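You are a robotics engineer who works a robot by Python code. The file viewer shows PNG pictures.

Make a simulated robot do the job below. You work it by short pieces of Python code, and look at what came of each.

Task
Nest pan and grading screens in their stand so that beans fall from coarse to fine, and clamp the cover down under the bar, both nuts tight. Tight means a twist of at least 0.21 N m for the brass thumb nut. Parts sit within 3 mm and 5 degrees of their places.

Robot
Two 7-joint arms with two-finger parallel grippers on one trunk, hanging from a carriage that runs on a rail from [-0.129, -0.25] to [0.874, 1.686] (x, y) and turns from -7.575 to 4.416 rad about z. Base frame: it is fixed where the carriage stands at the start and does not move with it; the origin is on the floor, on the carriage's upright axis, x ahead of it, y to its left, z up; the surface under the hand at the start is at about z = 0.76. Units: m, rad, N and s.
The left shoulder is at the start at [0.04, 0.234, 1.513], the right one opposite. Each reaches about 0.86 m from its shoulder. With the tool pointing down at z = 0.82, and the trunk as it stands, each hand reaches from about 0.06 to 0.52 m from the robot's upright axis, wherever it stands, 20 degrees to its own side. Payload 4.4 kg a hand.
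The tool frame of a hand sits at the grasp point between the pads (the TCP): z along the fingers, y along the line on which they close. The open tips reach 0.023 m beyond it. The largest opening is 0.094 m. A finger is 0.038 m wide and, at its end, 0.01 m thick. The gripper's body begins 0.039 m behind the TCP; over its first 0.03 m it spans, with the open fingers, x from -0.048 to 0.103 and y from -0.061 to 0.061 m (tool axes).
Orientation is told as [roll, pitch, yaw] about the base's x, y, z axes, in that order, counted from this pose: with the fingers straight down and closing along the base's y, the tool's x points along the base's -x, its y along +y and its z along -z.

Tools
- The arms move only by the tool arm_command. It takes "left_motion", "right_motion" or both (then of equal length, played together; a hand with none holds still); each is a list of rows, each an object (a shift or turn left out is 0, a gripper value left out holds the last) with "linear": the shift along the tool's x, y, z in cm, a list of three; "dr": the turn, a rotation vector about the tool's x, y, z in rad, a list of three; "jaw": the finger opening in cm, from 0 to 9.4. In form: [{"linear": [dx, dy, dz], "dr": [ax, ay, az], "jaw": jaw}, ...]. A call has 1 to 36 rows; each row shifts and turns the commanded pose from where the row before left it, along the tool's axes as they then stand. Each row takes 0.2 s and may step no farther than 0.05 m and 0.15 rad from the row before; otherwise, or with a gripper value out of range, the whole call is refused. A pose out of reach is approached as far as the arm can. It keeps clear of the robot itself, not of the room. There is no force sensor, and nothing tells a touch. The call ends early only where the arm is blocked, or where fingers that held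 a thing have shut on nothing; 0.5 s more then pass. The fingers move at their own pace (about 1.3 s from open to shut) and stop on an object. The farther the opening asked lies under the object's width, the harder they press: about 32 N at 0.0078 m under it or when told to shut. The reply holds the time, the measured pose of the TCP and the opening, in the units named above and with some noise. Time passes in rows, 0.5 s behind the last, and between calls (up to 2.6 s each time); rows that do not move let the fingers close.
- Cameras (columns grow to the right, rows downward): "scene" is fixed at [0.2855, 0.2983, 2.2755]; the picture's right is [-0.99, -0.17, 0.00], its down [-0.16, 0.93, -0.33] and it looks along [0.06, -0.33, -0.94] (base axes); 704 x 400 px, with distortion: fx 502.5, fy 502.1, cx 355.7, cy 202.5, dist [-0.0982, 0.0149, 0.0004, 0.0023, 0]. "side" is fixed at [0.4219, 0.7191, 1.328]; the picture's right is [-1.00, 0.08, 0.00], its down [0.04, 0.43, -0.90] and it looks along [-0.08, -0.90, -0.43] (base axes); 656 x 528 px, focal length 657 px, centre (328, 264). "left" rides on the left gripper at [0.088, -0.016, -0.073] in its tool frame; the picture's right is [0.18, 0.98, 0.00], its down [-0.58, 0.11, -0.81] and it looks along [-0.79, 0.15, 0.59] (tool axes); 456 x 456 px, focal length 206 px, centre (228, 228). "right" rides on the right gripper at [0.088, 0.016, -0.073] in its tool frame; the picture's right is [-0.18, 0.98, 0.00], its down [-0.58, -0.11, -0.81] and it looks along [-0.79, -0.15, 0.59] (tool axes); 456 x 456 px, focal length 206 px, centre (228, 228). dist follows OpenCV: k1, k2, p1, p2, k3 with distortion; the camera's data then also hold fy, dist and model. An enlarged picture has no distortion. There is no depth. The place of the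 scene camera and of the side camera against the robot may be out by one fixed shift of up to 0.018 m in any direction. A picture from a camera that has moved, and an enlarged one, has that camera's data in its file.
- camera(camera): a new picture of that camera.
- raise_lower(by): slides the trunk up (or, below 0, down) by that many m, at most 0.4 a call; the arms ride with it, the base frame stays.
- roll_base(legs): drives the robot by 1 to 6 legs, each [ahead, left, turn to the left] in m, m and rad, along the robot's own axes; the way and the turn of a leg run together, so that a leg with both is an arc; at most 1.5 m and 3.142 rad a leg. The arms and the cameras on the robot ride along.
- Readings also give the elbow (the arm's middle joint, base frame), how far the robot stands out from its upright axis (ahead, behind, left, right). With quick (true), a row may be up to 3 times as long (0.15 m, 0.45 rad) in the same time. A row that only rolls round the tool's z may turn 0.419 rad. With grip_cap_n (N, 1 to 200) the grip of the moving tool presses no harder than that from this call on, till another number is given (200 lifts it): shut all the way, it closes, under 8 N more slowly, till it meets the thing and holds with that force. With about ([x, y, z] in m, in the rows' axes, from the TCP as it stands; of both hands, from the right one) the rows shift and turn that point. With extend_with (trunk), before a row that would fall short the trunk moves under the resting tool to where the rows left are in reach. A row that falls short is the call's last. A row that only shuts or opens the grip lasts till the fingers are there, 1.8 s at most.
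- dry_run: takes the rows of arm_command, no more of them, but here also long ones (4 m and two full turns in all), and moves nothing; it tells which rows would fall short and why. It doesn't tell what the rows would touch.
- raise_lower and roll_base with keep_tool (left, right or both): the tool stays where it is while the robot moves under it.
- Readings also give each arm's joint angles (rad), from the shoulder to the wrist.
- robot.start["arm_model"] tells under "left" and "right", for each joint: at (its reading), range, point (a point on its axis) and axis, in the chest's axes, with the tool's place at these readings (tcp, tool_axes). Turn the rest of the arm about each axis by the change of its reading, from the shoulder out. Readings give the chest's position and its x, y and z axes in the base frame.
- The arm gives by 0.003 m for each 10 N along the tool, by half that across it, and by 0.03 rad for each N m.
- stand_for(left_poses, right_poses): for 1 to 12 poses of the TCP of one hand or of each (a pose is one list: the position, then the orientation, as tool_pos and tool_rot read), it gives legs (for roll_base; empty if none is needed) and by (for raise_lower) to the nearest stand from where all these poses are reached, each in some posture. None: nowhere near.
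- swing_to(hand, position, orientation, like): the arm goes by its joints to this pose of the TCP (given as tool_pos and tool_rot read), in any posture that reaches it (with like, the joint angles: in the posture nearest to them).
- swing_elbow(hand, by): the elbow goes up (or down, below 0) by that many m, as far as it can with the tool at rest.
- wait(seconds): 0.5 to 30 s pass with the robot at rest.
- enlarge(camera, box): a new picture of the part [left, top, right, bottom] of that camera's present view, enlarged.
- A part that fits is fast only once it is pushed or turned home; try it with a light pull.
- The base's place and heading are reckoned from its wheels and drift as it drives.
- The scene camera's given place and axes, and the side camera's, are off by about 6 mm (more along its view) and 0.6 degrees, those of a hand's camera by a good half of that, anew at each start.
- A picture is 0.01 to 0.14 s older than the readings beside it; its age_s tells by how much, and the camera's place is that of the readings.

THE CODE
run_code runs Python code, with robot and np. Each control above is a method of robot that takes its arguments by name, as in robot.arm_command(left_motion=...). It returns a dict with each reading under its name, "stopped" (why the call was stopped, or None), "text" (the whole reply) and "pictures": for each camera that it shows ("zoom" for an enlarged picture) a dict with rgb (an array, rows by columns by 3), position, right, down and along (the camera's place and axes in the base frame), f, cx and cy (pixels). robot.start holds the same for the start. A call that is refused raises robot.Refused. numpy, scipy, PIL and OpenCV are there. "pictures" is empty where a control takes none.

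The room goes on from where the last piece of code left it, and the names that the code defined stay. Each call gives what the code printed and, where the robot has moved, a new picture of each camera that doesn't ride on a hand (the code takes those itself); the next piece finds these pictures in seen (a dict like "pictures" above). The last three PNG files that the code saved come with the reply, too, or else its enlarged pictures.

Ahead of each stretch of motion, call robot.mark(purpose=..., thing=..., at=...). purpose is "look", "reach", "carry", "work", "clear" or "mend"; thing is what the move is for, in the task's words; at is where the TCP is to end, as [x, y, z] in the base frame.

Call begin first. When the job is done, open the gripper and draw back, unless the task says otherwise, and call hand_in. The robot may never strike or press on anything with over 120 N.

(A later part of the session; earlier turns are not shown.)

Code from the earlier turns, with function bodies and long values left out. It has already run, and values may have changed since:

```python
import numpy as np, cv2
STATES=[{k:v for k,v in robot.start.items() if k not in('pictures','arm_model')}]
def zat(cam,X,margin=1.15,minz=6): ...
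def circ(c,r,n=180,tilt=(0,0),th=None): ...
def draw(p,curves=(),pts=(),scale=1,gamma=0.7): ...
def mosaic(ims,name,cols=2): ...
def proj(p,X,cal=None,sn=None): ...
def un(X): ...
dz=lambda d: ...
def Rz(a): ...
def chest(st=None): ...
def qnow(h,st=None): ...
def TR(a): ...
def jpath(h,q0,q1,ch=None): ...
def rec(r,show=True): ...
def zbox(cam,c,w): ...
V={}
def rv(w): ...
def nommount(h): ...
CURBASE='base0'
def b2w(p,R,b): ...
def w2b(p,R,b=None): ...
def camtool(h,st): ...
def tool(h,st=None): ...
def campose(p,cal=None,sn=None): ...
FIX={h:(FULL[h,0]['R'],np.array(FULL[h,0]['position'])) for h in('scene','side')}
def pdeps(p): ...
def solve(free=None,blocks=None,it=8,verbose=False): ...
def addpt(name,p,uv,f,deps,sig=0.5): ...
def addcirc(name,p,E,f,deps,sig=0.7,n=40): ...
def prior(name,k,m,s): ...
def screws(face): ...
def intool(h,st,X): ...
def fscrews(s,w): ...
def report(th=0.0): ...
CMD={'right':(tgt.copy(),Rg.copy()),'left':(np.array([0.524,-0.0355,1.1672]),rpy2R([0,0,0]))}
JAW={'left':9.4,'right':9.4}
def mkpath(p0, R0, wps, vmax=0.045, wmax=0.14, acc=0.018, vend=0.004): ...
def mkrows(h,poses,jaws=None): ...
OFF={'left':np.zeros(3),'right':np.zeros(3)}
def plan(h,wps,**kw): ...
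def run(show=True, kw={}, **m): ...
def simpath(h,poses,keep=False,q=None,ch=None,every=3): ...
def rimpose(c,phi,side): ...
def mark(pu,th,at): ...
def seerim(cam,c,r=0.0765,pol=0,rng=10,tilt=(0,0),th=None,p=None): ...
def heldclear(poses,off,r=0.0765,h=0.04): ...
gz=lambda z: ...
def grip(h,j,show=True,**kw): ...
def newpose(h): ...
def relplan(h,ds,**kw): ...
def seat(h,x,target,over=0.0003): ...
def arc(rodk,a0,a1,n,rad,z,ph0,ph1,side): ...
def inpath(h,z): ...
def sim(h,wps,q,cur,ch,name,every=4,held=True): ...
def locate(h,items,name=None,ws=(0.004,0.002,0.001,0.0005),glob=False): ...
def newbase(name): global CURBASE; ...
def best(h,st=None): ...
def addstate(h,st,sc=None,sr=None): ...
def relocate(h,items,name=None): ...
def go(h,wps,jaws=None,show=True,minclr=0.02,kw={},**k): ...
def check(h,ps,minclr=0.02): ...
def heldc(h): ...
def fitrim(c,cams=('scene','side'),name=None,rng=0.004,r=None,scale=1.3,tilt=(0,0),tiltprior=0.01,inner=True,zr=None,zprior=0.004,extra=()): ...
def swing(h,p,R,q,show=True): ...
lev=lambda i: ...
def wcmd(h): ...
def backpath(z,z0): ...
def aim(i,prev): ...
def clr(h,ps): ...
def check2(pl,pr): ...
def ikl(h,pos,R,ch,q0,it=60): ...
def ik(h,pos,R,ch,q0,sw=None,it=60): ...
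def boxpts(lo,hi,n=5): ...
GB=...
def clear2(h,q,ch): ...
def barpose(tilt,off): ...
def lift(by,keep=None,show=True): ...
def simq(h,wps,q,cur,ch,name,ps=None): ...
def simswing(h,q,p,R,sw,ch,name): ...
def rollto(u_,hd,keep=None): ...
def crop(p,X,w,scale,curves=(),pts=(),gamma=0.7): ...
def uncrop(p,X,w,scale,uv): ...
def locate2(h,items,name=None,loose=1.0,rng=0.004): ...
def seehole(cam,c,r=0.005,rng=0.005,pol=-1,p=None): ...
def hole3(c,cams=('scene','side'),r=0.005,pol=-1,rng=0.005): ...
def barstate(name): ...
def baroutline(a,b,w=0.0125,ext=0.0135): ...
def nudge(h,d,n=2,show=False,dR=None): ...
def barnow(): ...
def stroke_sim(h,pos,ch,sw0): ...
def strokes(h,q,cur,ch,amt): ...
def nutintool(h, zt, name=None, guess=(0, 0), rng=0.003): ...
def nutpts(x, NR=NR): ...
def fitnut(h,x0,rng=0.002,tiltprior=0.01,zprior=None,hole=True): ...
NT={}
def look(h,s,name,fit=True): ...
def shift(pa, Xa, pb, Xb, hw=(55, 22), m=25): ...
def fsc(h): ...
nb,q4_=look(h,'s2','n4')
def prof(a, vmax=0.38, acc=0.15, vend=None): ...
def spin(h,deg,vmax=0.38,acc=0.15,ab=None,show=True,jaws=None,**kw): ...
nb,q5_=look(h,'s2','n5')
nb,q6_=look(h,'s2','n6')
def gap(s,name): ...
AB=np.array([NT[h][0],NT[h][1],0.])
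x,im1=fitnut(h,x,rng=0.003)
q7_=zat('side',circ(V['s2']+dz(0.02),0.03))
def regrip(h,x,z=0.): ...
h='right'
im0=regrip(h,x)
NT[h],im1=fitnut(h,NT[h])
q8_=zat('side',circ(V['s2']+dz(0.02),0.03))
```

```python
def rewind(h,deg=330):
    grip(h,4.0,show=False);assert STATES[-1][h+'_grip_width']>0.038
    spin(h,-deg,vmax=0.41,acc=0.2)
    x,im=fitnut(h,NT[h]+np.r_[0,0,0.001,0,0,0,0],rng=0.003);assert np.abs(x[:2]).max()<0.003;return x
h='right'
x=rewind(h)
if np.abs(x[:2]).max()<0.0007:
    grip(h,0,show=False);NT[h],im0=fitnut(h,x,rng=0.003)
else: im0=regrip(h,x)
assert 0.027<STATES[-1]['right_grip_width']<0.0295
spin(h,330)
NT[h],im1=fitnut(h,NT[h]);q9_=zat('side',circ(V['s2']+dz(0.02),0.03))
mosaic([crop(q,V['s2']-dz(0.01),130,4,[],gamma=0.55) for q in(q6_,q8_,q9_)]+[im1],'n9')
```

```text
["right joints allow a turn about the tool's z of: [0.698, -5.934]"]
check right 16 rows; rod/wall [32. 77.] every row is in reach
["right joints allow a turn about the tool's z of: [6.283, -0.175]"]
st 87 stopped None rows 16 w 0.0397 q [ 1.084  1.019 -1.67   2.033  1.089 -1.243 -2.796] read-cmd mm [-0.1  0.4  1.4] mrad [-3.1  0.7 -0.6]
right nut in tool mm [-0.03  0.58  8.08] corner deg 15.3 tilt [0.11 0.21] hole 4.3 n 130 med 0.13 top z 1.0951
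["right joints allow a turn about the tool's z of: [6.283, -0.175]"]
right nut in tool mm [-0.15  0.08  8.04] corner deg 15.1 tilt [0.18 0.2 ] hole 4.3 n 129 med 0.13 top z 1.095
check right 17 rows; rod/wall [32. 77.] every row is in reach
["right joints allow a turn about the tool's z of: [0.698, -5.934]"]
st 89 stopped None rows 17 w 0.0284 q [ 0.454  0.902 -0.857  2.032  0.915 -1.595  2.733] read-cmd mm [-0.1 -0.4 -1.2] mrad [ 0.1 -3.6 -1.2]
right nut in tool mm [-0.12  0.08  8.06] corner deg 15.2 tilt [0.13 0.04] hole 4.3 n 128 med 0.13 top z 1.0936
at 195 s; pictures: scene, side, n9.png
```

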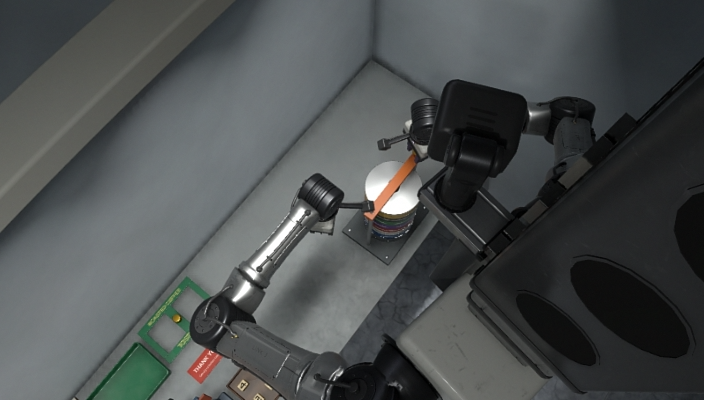

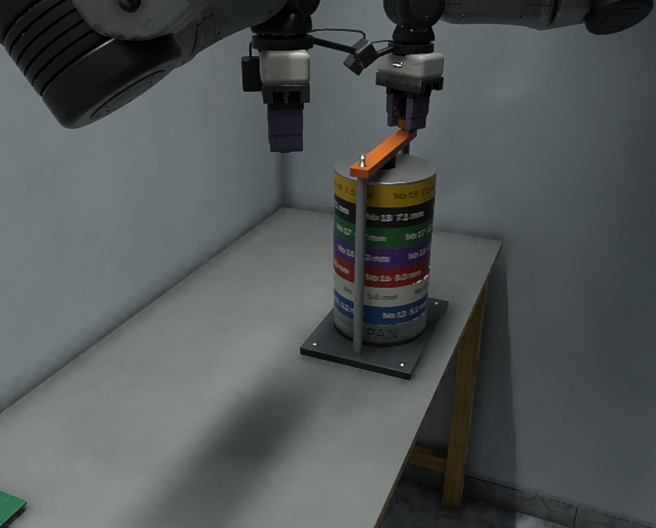

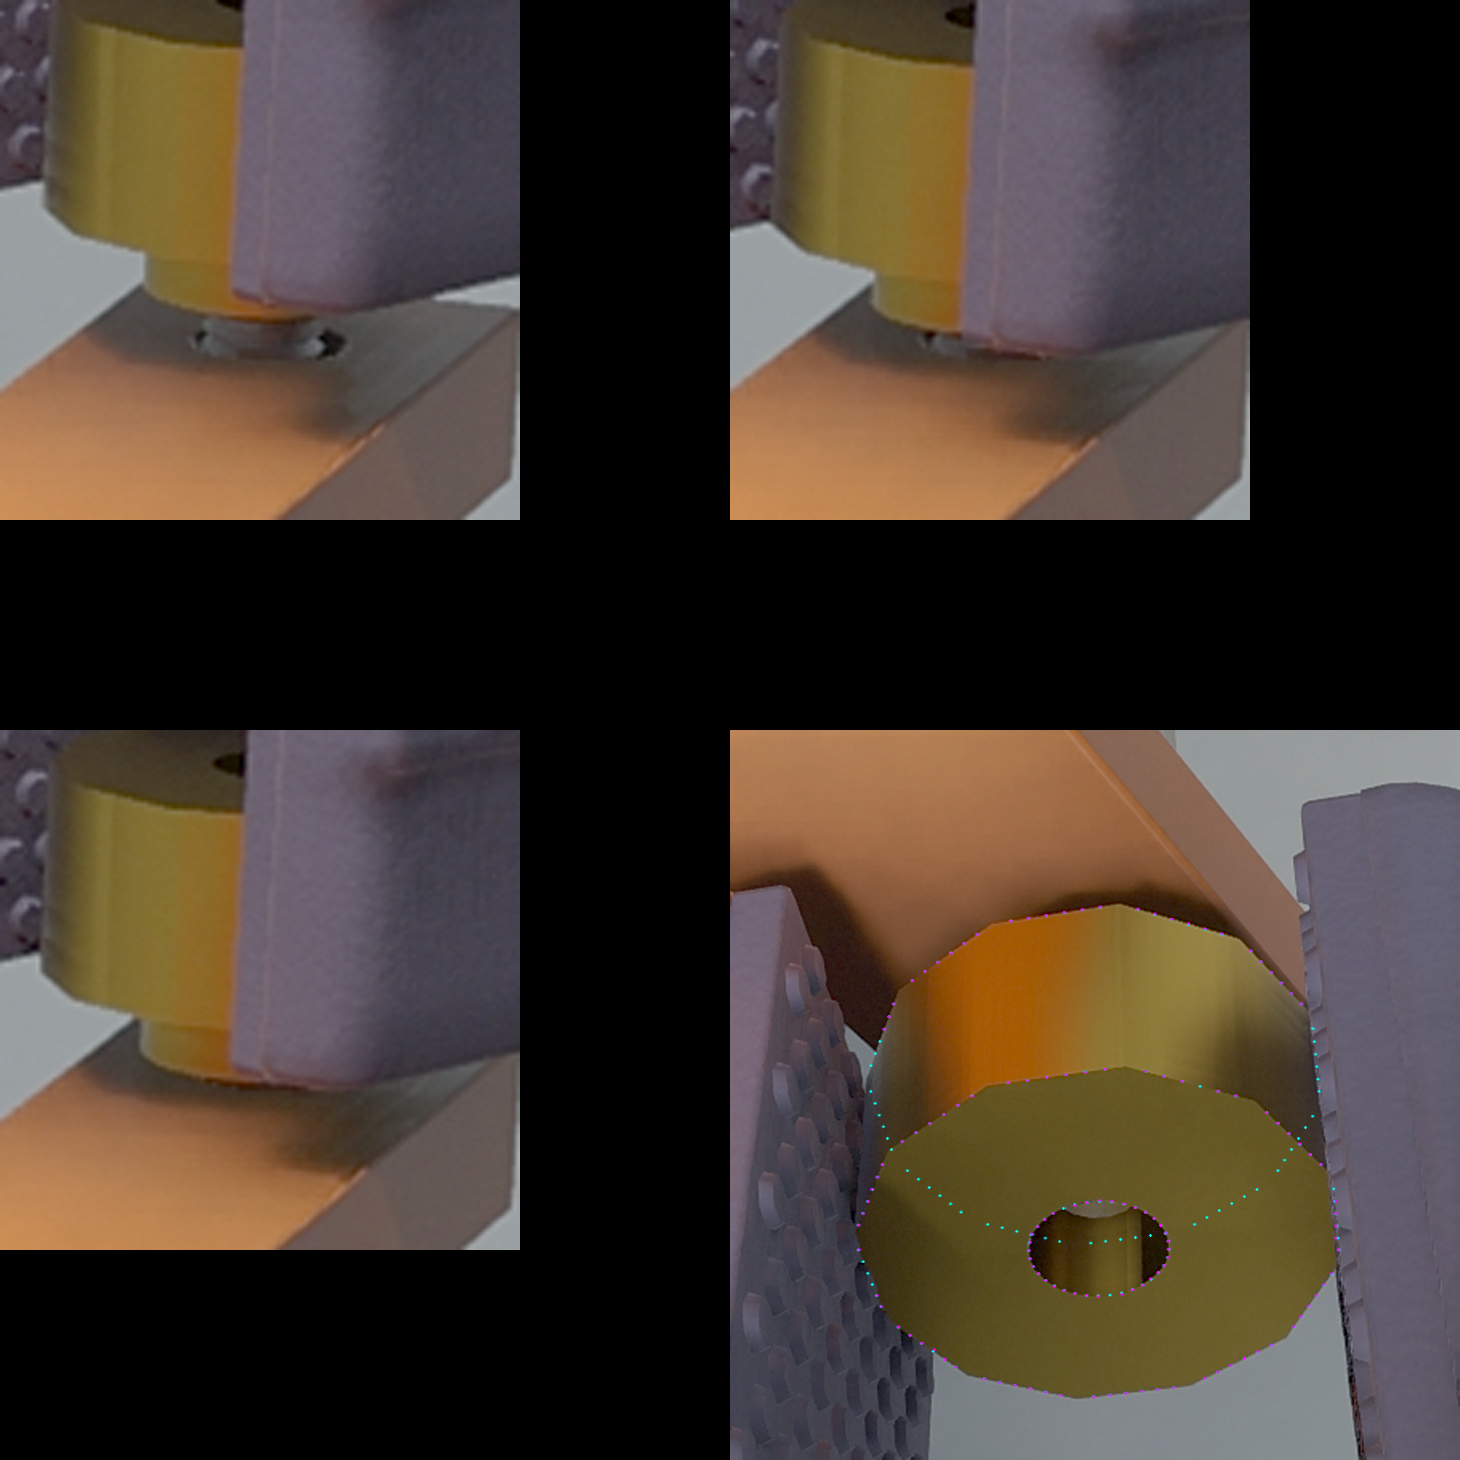

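```python
h='right'
e9_=zat('side',circ(V['s1']-dz(0.01),0.03))
def again(h,deg=330):
    x=rewind(h,deg)
    if np.abs(x[:2]).max()<0.0008:
        grip(h,0,show=False);NT[h],im0=fitnut(h,x,rng=0.003)
    else: im0=regrip(h,x)
    assert 0.027<STATES[-1][h+'_grip_width']<0.0298
again(h)
spin(h,330)
NT[h],im1=fitnut(h,NT[h]);q10_=zat('side',circ(V['s2']+dz(0.02),0.03));e10_=zat('side',circ(V['s1']-dz(0.01),0.03))
mosaic([crop(q,V['s2']-dz(0.01),130,4,[],gamma=0.55) for q in(q9_,q10_)]+[crop(q,V['s1']-dz(0.015),130,4,[],gamma=0.55) for q in(e9_,e10_)],'n10')
```

```text
["right joints allow a turn about the tool's z of: [0.698, -5.934]"]
check right 16 rows; rod/wall [32. 77.] every row is in reach
["right joints allow a turn about the tool's z of: [6.283, -0.175]"]
st 91 stopped None rows 16 w 0.0396 q [ 1.079  1.019 -1.665  2.032  1.091 -1.241 -2.806] read-cmd mm [ 0.4  0.3 -1.7] mrad [ 0.1 -1.   6.4]
right nut in tool mm [-0.89  0.34  9.3 ] corner deg 15.8 tilt [-0.03  0.08] hole 4.31 n 134 med 0.16 top z 1.0929
["right joints allow a turn about the tool's z of: [6.283, -0.175]"]
right nut in tool mm [0.08 0.07 9.18] corner deg 15.2 tilt [0.07 0.09] hole 4.31 n 130 med 0.19 top z 1.0929
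w 0.029
check right 17 rows; rod/wall [32. 76.] every row is in reach
["right joints allow a turn about the tool's z of: [0.698, -5.934]"]
st 93 stopped None rows 17 w 0.0289 q [ 0.468  0.911 -0.878  2.032  0.925 -1.581  2.738] read-cmd mm [-0.3 -0.2 -1.2] mrad [ 0.4 -2.2 -0.2]
right nut in tool mm [0.06 0.07 9.23] corner deg 15.2 tilt [ 0.02 -0.04] hole 4.3 n 131 med 0.2 top z 1.0923
at 204 s; pictures: scene, side, n10.png
```

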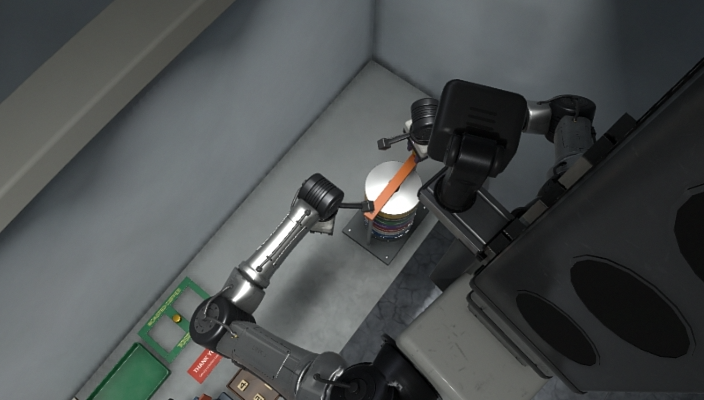

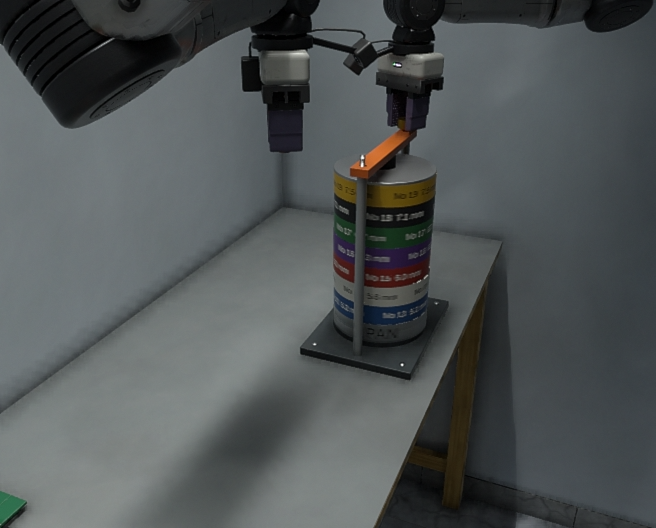

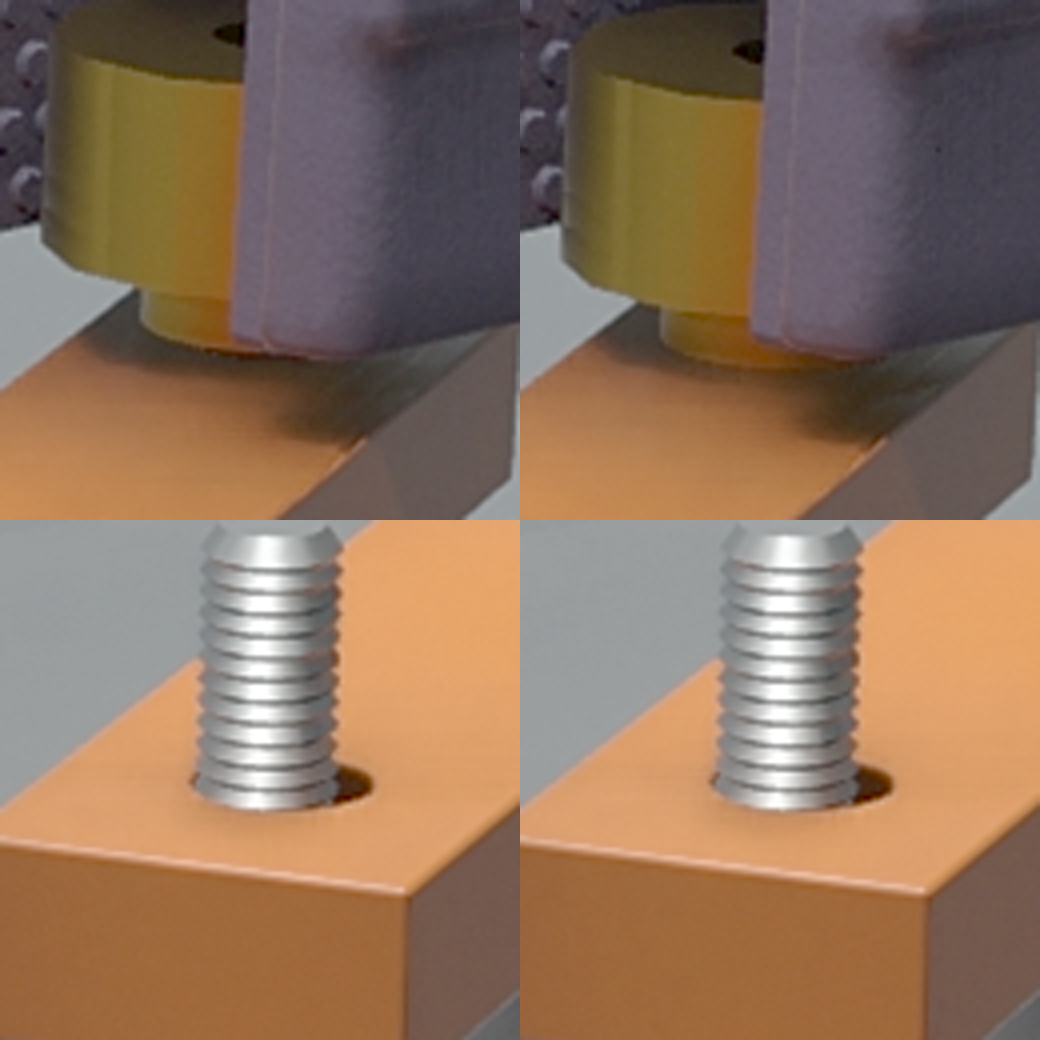

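```python
h='right'
again(h,300)
spin(h,100,vmax=0.25,acc=0.12)
NT[h],im1=fitnut(h,NT[h]);q11_=zat('side',circ(V['s2']+dz(0.02),0.03));e11_=zat('side',circ(V['s1']-dz(0.01),0.03))
mosaic([crop(q,V['s2']-dz(0.01),130,4,[],gamma=0.55) for q in(q10_,q11_)]+[crop(q,V['s1']-dz(0.015),130,4,[],gamma=0.55) for q in(e10_,e11_)],'n11')
```

```text
["right joints allow a turn about the tool's z of: [0.698, -5.934]"]
check right 14 rows; rod/wall [32. 76.] every row is in reach
["right joints allow a turn about the tool's z of: [5.934, -0.698]"]
st 95 stopped None rows 14 w 0.0397 q [ 1.038  1.023 -1.614  2.033  1.084 -1.265 -2.292] read-cmd mm [-1.   0.3 -0.9] mrad [-1.9  3.1  2.8]
right nut in tool mm [0.73 0.46 9.93] corner deg 15.5 tilt [0.05 0.32] hole 4.32 n 135 med 0.15 top z 1.092
["right joints allow a turn about the tool's z of: [5.934, -0.698]"]
right nut in tool mm [0.98 0.07 9.81] corner deg 15.5 tilt [0.11 0.35] hole 4.31 n 131 med 0.15 top z 1.0921
check right 9 rows; rod/wall [32. 75.] every row is in reach
["right joints allow a turn about the tool's z of: [4.189, -2.443]"]
st 97 stopped None rows 9 w 0.0287 q [ 0.853  1.014 -1.381  2.03   1.047 -1.358 -0.604] read-cmd mm [-2.2 -0.1 -1.3] mrad [ 3.  -0.9  3.2]
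right nut in tool mm [0.97 0.09 9.83] corner deg 15.5 tilt [0.2  0.25] hole 4.28 n 127 med 0.13 top z 1.0917
at 212 s; pictures: scene, side, n11.png
```

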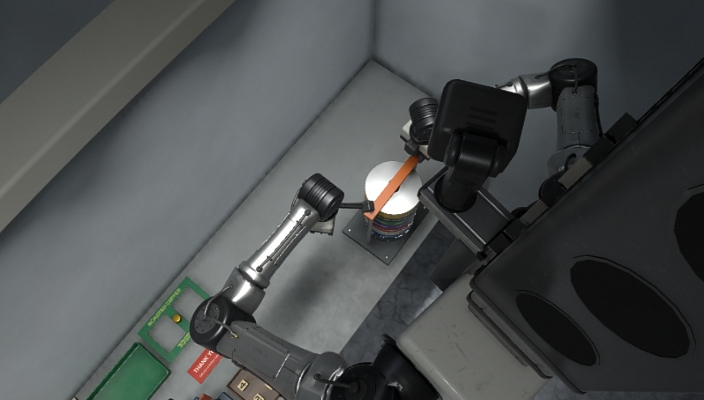

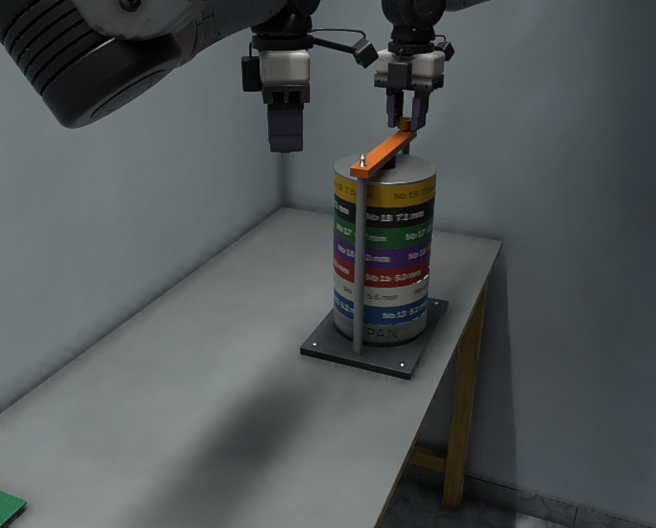

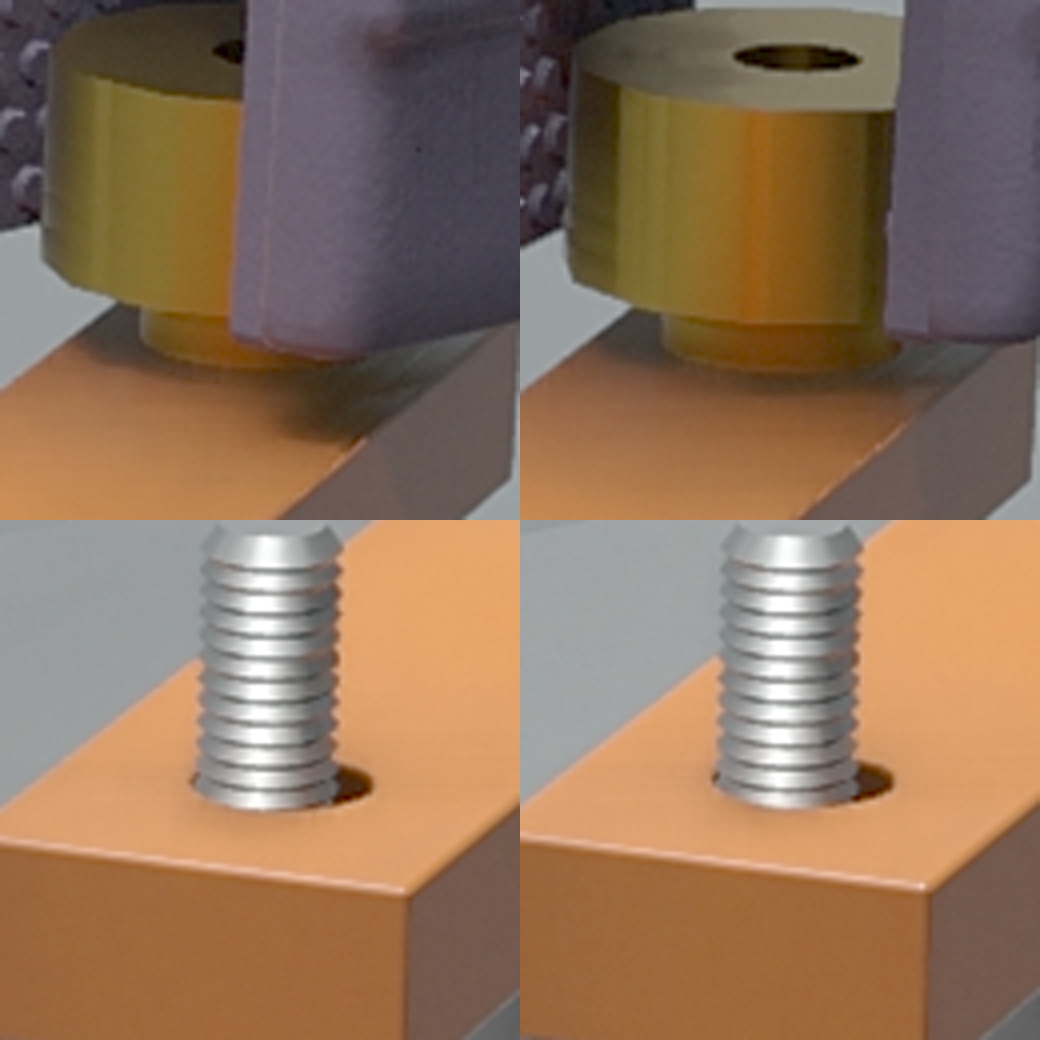

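```python
def tshift(pa,pb,c,hw=(14,10),m=5):
    f=lambda p:cv2.GaussianBlur((p['rgb'].astype(np.float32)/255)**0.5,(0,0),0.8);c=np.round(c).astype(int)
    T=f(pa)[c[1]-hw[1]:c[1]+hw[1],c[0]-hw[0]:c[0]+hw[0]];I=f(pb)[c[1]-hw[1]-m:c[1]+hw[1]+m,c[0]-hw[0]-m:c[0]+hw[0]+m]
    S_=cv2.matchTemplate(I,T,cv2.TM_CCOEFF_NORMED);j,i=np.unravel_index(S_.argmax(),S_.shape);pk=lambda a,b,c:0.5*(a-c)/(a-2*b+c)
    return np.array([i+pk(*S_[j,i-1:i+2]),j+pk(*S_[j-1:j+2,i])])-m
c1=proj(e11_,V['s1']-dz(0.015))[0];mm1=np.linalg.norm(V['s1']-FIX['side'][1])/e11_['f']*1e3
print('near end corner, mm (right, down)',tshift(e9_,e10_,c1+[37,28])*mm1,tshift(e10_,e11_,c1+[37,28])*mm1,'stud',tshift(e10_,e11_,c1+[2,-45])*mm1)
c2=proj(q11_,V['s2']-dz(0.01))[0];mm2=np.linalg.norm(V['s2']-FIX['side'][1])/q11_['f']*1e3
print('far end corner',tshift(q9_,q10_,c2+[62,54])*mm2,tshift(q10_,q11_,c2+[62,54])*mm2)
```

```text
near end corner, mm (right, down) [ 0.0002 -0.0021] [ 0.0843 -0.1952] stud [ 0.0035 -0.0065]
far end corner [-0.0036 -0.0118] [0.0213 0.1049]
at 212 s; pictures: none, as the robot has not moved
```

```python
h='left'
NT[h],im=fitnut(h,NT[h])
Rl=TR(61);tg=V['s1']+dz(0.005)-Rl@(NT[h][:3]+[0,0,0.02]);p0,R0=wcmd(h);print(un(p0),un(tg),OFF)
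print(GB.min(0),GB.max(0),len(GB))
ps=plan(h,[(tg+dz(0.016),Rl,0.012),(tg,Rl,0)],vmax=0.025,acc=0.008,vend=0.004)
pr,Rr=CMD['right'];GR=GB@Rr.T+pr
from scipy.spatial.distance import cdist
print(len(ps),[round(cdist(GB@R.T+p,GR).min(),3) for p,R in ps])
print(np.round([un(b2w(p,R,CURBASE)[0]-tg)*1e3 for p,R in ps],1))
st_=[(ps[-1][0]-dz(0.017),ps[-1][1]@Rz(a)) for a in np.r_[0,np.cumsum(prof(np.radians(330)))]]
print([round(cdist(GB@R.T+p,GR).min(),3) for p,R in st_])
print(robot.dry_run(left_motion=mkrows(h,ps+st_))['text'])
simq(h,None,qnow(h),CMD[h],chest(),'all',ps=ps+st_)
q=zat('side',np.vstack([circ(tool('left')[0]+dz(0.15),0.1),circ(tool('right')[0]+dz(0.15),0.1),circ(V['s1']-dz(0.03),0.03)]));mosaic([draw(q,[GB@tool(k)[1].T+tool(k)[0] for k in('left','right')],scale=1.8,gamma=0.6)],'hands')
```

```text
left nut in tool mm [-0.65 -0.09  9.31] corner deg 14.7 tilt [-0.1   0.08] hole 4.3 n 129 med 0.15 top z 1.1311
[0.135 0.4   1.14 ] [0.0327 0.3364 1.1222] {'left': array([-0.0002,  0.0003, -0.    ]), 'right': array([0., 0., 0.])}
[-0.048 -0.049 -0.092] [0.027 0.049 0.023] 179
9 [np.float64(0.202), np.float64(0.192), np.float64(0.175), np.float64(0.157), np.float64(0.139), np.float64(0.122), np.float64(0.112), np.float64(0.109), np.float64(0.109)]
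[[98.2 60.6 17.7]
 [87.8 54.2 17.5]
 [71.4 44.  17.2]
 [52.4 32.1 16.9]
 [33.4 20.3 16.5]
 [14.4  8.5 16.2]
 [ 3.   1.5 13.4]
 [ 0.2 -0.3  3.5]
 [ 0.2 -0.3 -0. ]]
[np.float64(0.109), np.float64(0.104), np.float64(0.098), np.float64(0.098), np.float64(0.103), np.float64(0.097), np.float64(0.101), np.float64(0.101), np.float64(0.105), np.float64(0.101), np.float64(0.101), np.float64(0.097), np.float64(0.103), np.float64(0.099), np.float64(0.098), np.float64(0.108), np.float64(0.122), np.float64(0.126)]
every row is in reach
  all        27 rod/wall/stack [ 34. 458.  38.] sw 74 134 134  j4 [1.75 1.92] j6min -1.82 q [ 1.48 -0.04 -2.14  1.75  1.35 -1.03 -2.63]
at 212 s; pictures: scene, side, hands.png
```

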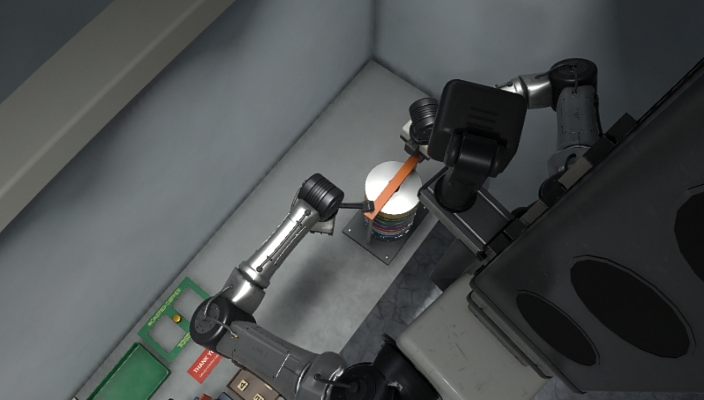

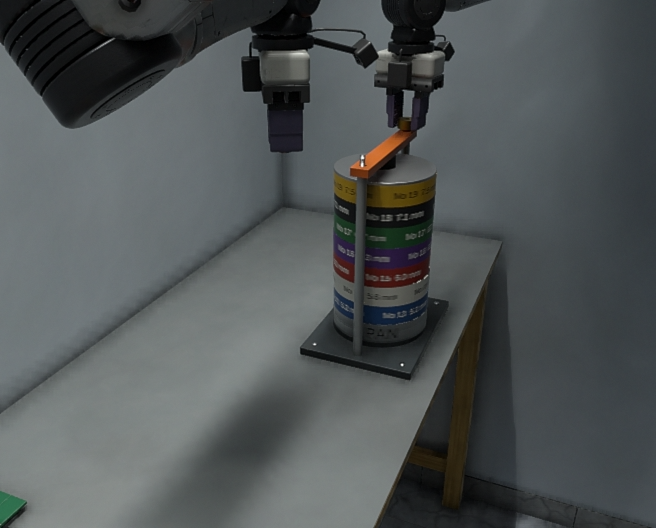

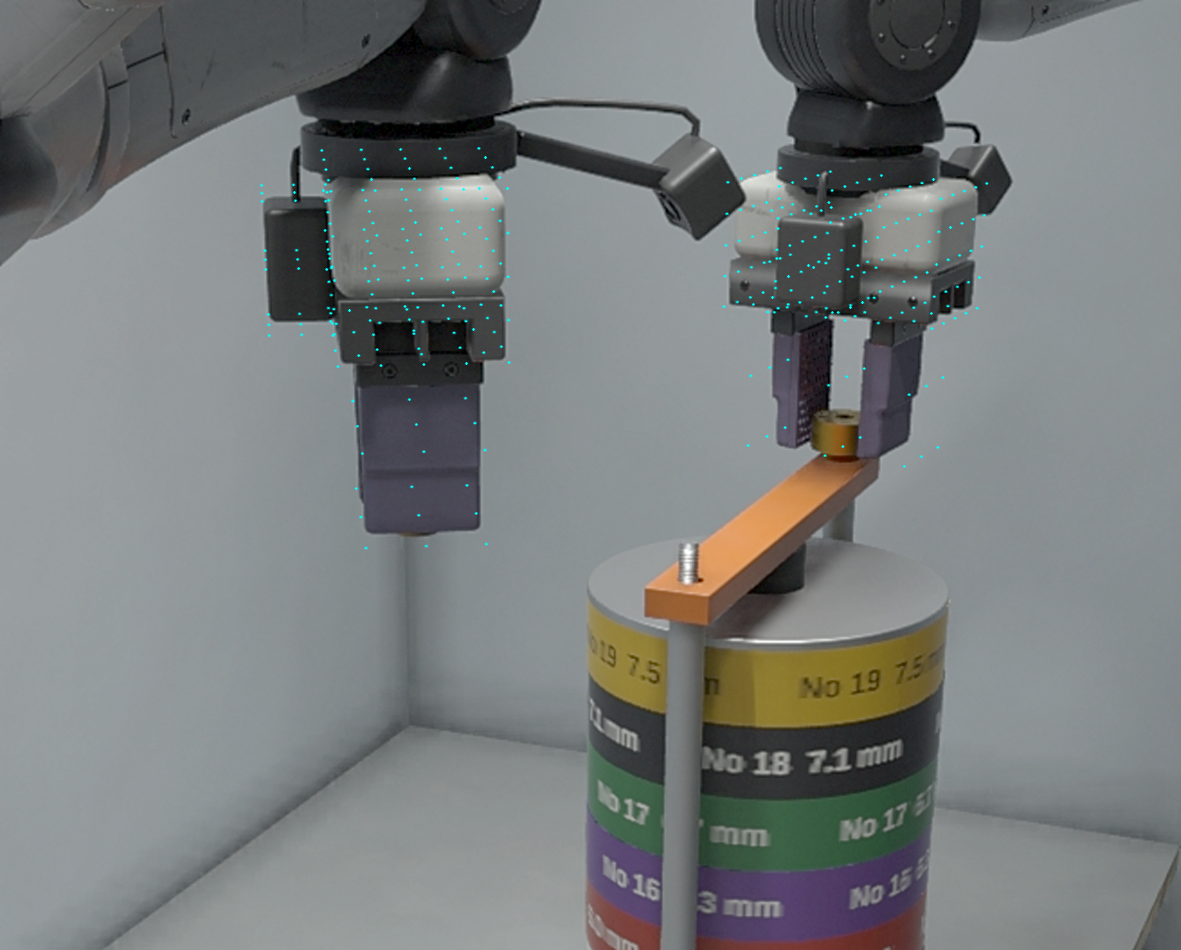

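```python
h='left'
mark('carry','brass thumb nut',ps[-1][0])
run(left=(ps,None))
nb,l0_=look(h,'s1','l0')
```

```text
st 98 t 214.2 stopped None chest [0.081, 0.1564, 1.4907] [0.0801, 0.1572, -0.667]
  l [0.3129, -0.1252, 1.1226] [-0.001, 0.004, 0.592] w 0.0282 q [ 0.799  0.099 -1.363  1.78   0.827 -1.792  2.763] sw 75 clr [ 52. 460.]
  r [0.2202, -0.3062, 1.1018] [0.002, -0.002, 0.977] w 0.0287 q [ 0.853  1.014 -1.381  2.03   1.047 -1.36  -0.606] sw 84 clr [31. 78.]
  rows 9 left read-cmd mm [-0.6  0.6  0.4] mrad [-3.1  2.8  4.1]
["left joints allow a turn about the tool's z of: [6.109, -0.524]"]
left nut in tool mm [-0.58 -0.1   9.25] corner deg 15.0 tilt [0.01 0.17] hole 4.29 n 127 med 0.2 top z 1.1136
nut bottom - stud top [-0.14 -1.51  5.74] tool-cmd [-0.16 -1.09  0.72]
at 214 s; pictures: scene, side, l0.png
```

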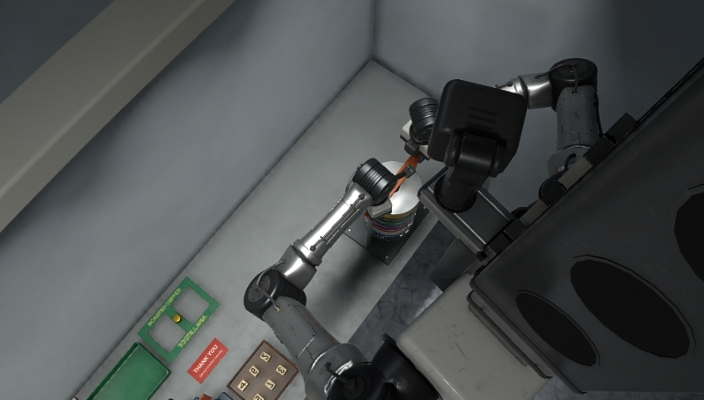

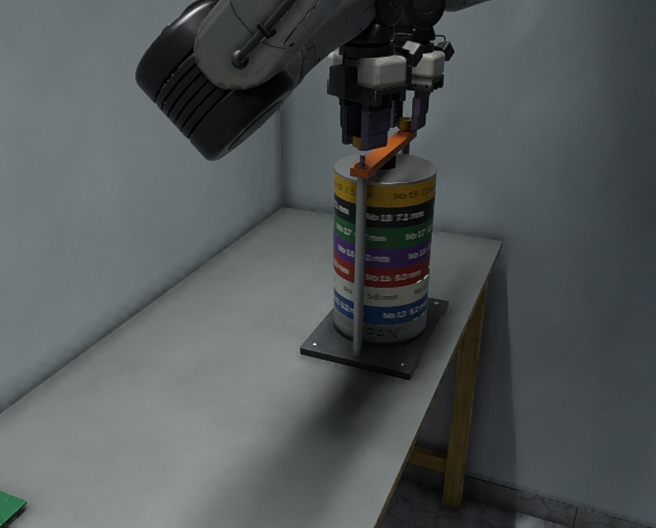

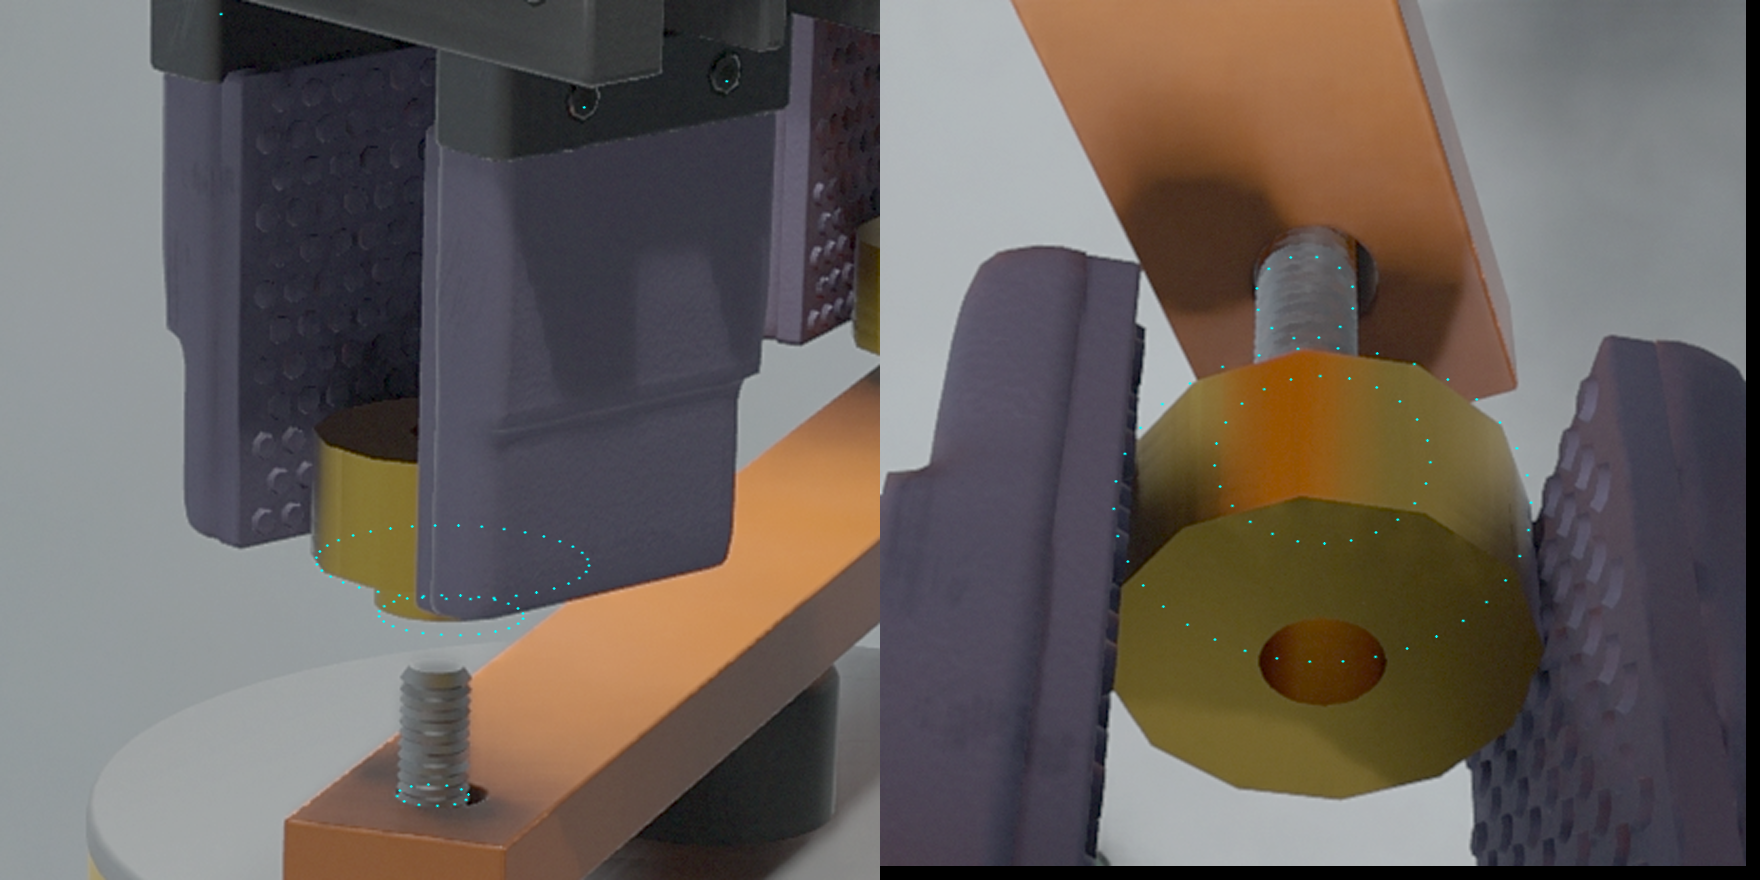

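```python
h='left';t,R=tool(h)
ph=zat(h,np.vstack([circ(V['s1']-dz(0.015),0.02),circ(nb+dz(0.02),0.017)]));psd=zat('side',circ(V['s1']+dz(0.01),0.02))
mosaic([draw(ph,[nutpts(NT[h])[0]@R.T+t,circ(V['s1']-dz(0.015),0.004,12),circ(V['s1']-dz(0.005),0.004,12)],scale=1.9,gamma=0.55),crop(psd,V['s1']+dz(0.008),280,3,[nutpts(NT[h])[0]@R.T+t,circ(V['s1'],0.003,12)],gamma=0.55)],'l1')
```

```text
at 214 s; pictures: l1.png
```

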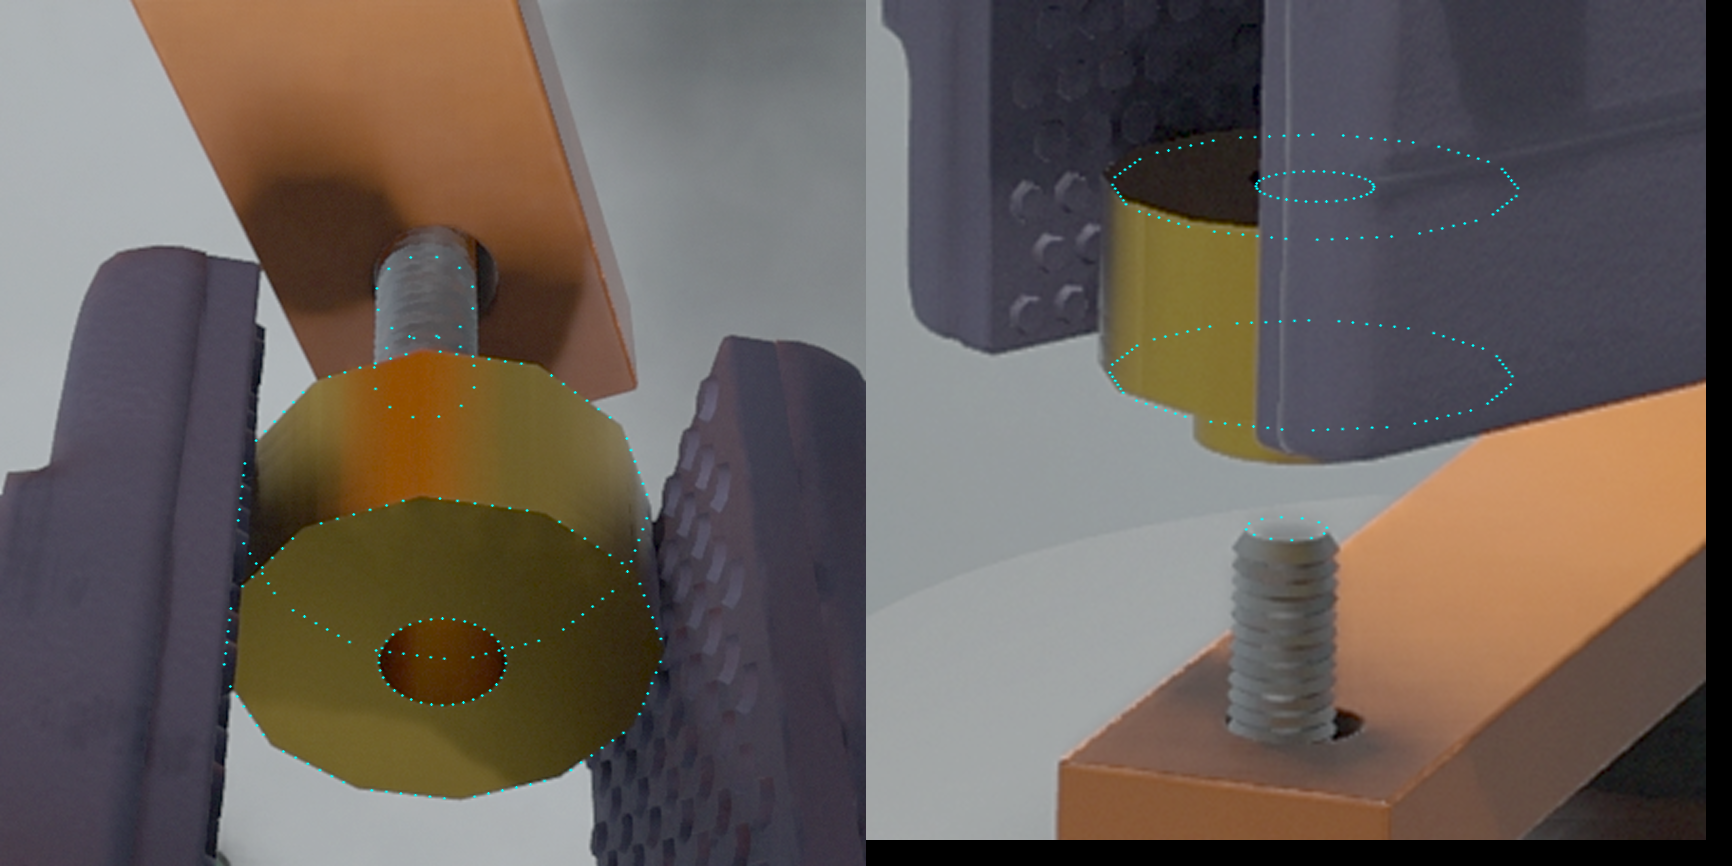

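```python
h='left'
d=(nb-V['s1'])+np.array([0.00063,0.00026,0.0006]);print(d*1e3)
Q=Rz(V[CURBASE][2]).T;p,R=CMD[h];c=-Q@np.r_[d[:2],0]
Xa=fsc(h);pa=l0_
ps=[(p+c*0.8-dz(0.0015),R),(p+c-dz(0.004),R),(p+c-dz(0.0065),R),(p+c-dz(0.0085),R),(p+c-dz(0.010),R)]
mark('carry','brass thumb nut',ps[-1][0]-dz(0.008))
run(left=(ps,None))
nb,l1_=look(h,'s1','l2');Xb=fsc(h);print(shift(pa,Xa,l1_,Xb))
```

```text
[-0.7768  0.8306  6.341 ]
st 99 t 215.5 stopped None chest [0.081, 0.1564, 1.4907] [0.0801, 0.1572, -0.667]
  l [0.3135, -0.1266, 1.1107] [0.001, 0.004, 0.592] w 0.0282 q [ 0.789  0.101 -1.37   1.756  0.813 -1.768  2.745] sw 75 clr [ 41. 460.]
  r [0.2202, -0.3062, 1.1018] [0.002, -0.002, 0.977] w 0.0287 q [ 0.853  1.014 -1.381  2.03   1.047 -1.36  -0.606] sw 84 clr [31. 78.]
  rows 5 left read-cmd mm [-0.8  0.  -1.5] mrad [-1.4  3.9  4.1]
["left joints allow a turn about the tool's z of: [6.109, -0.524]"]
left nut in tool mm [-0.48 -0.12  9.15] corner deg 14.8 tilt [-0.03  0.26] hole 4.27 n 124 med 0.21 top z 1.1025
nut bottom - stud top [-0.75  0.4  -5.37] tool-cmd [-0.28 -0.21 -0.49]
(array([  0.4989,   1.5168, -11.4665]), np.float32(0.82644254))
at 216 s; pictures: scene, side, l2.png
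```

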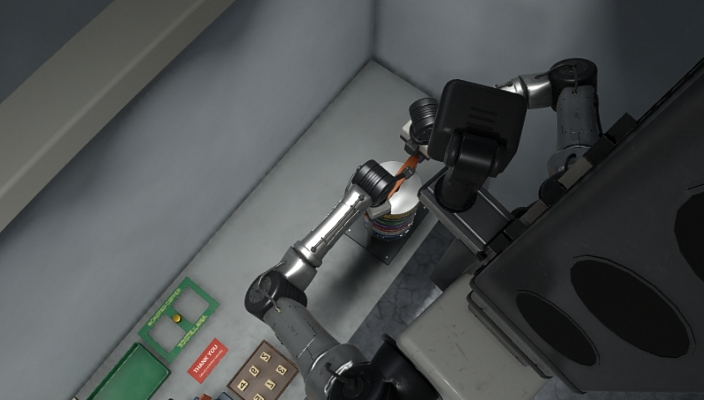

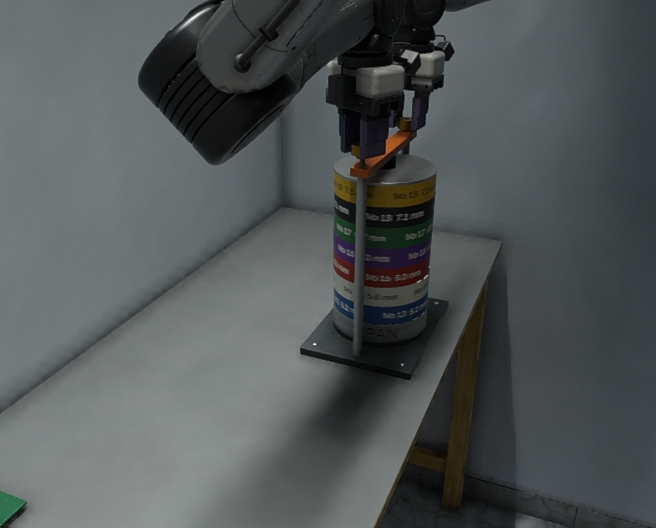

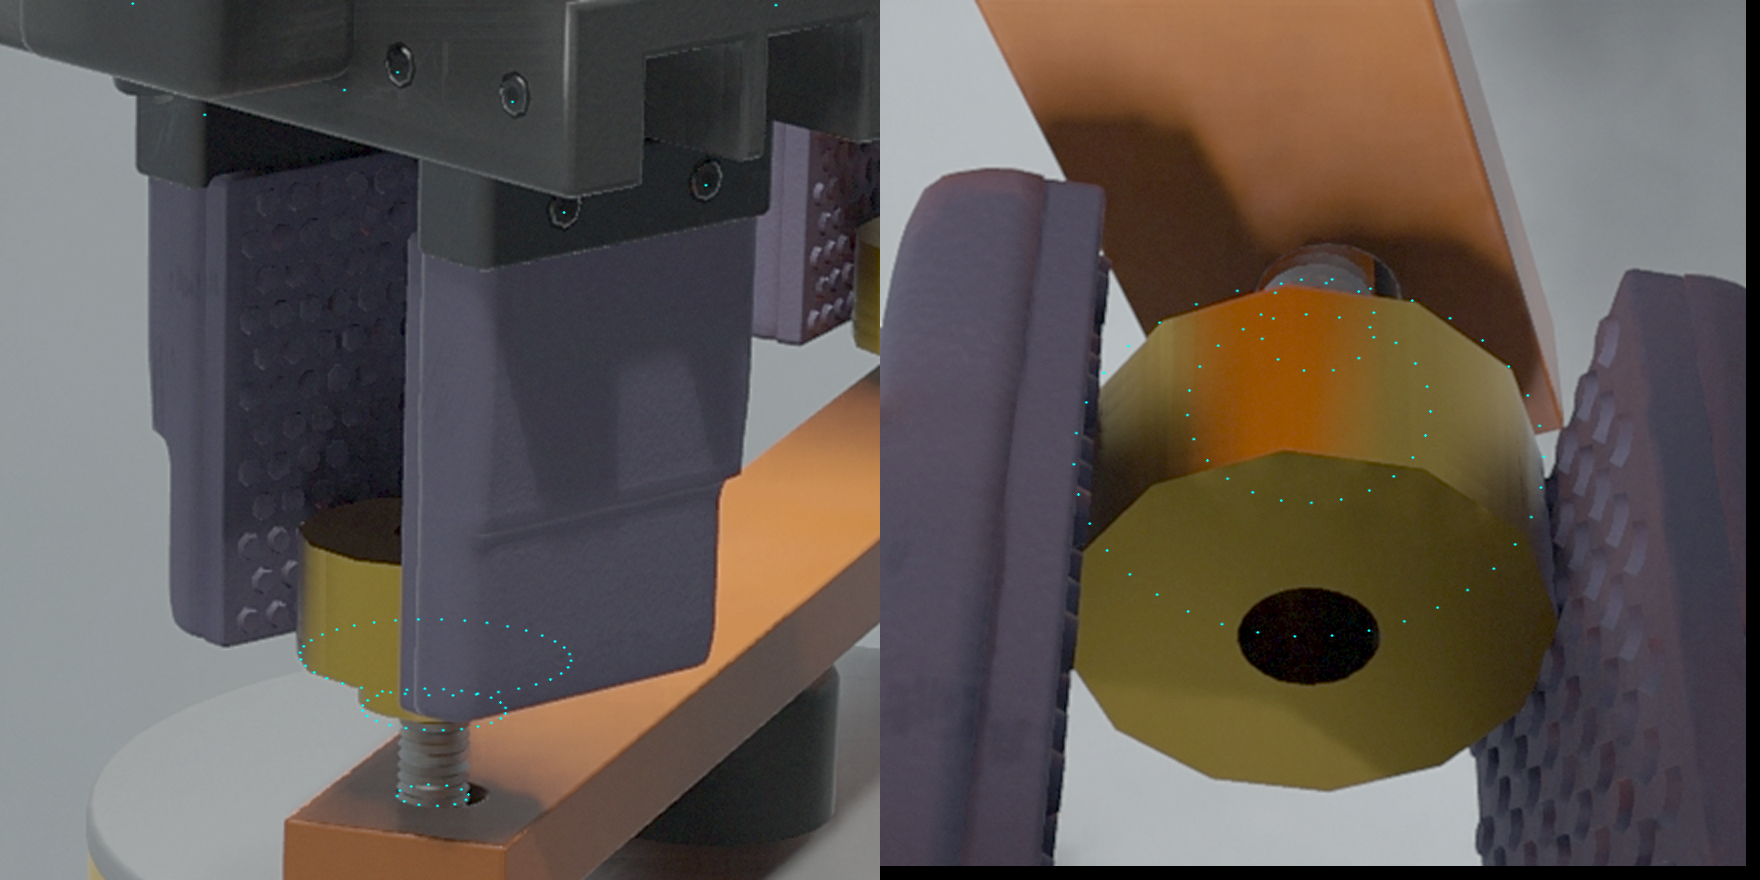

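```python
h='left'
p,R=CMD[h];Xa=fsc(h)
run(left=([(p-dz(z),R) for z in(0.0025,0.005,0.0065,0.0078)],None))
nb,l2_=look(h,'s1','l3');Xb=fsc(h);s=shift(l1_,Xa,l2_,Xb);print(s)
assert -7<s[0][2]<-4.3
mark('work','brass thumb nut',CMD[h][0])
spin(h,330,grip_cap_n=18)
NT[h],im1=fitnut(h,NT[h]);l3_=zat('side',circ(V['s1']+dz(0.02),0.03))
mosaic([crop(q,V['s1']-dz(0.006),170,3,[],gamma=0.55) for q in(l2_,l3_)]+[im1],'l4')
```

```text
st 100 t 216.4 stopped None chest [0.0809, 0.1565, 1.4908] [0.0801, 0.1573, -0.667]
  l [0.3141, -0.1262, 1.1063] [0.001, 0.002, 0.592] w 0.0283 q [ 0.782  0.099 -1.377  1.745  0.803 -1.758  2.74 ] sw 76 clr [ 35. 460.]
  r [0.2202, -0.3062, 1.1018] [0.002, -0.002, 0.977] w 0.0287 q [ 0.853  1.014 -1.381  2.03   1.047 -1.358 -0.606] sw 84 clr [31. 78.]
  rows 4 left read-cmd mm [-0.2  0.4  1.9] mrad [-0.3  2.2  4.1]
["left joints allow a turn about the tool's z of: [6.109, -0.698]"]
left nut in tool mm [-0.44 -0.11  9.13] corner deg 14.8 tilt [0.03 0.26] hole 4.28 n 126 med 0.17 top z 1.0972
nut bottom - stud top [ -0.7   -0.28 -10.68] tool-cmd [-0.25 -0.89  1.98]
(array([-0.2073, -0.6284, -6.0861]), np.float32(0.90713036))
check left 17 rows; rod/wall [ 33. 457.] every row is in reach
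["left joints allow a turn about the tool's z of: [0.349, -6.283]"]
st 101 stopped None rows 17 w 0.0286 q [ 1.47  -0.035 -2.135  1.744  1.346 -1.044 -2.637] read-cmd mm [ 0.4  0.3 -0.1] mrad [-1.3 -0.5  0.5]
left nut in tool mm [-0.39 -0.16  9.07] corner deg 14.7 tilt [-0.14  0.21] hole 4.26 n 126 med 0.24 top z 1.0957
at 220 s; pictures: scene, side, l3.png, l4.png
```

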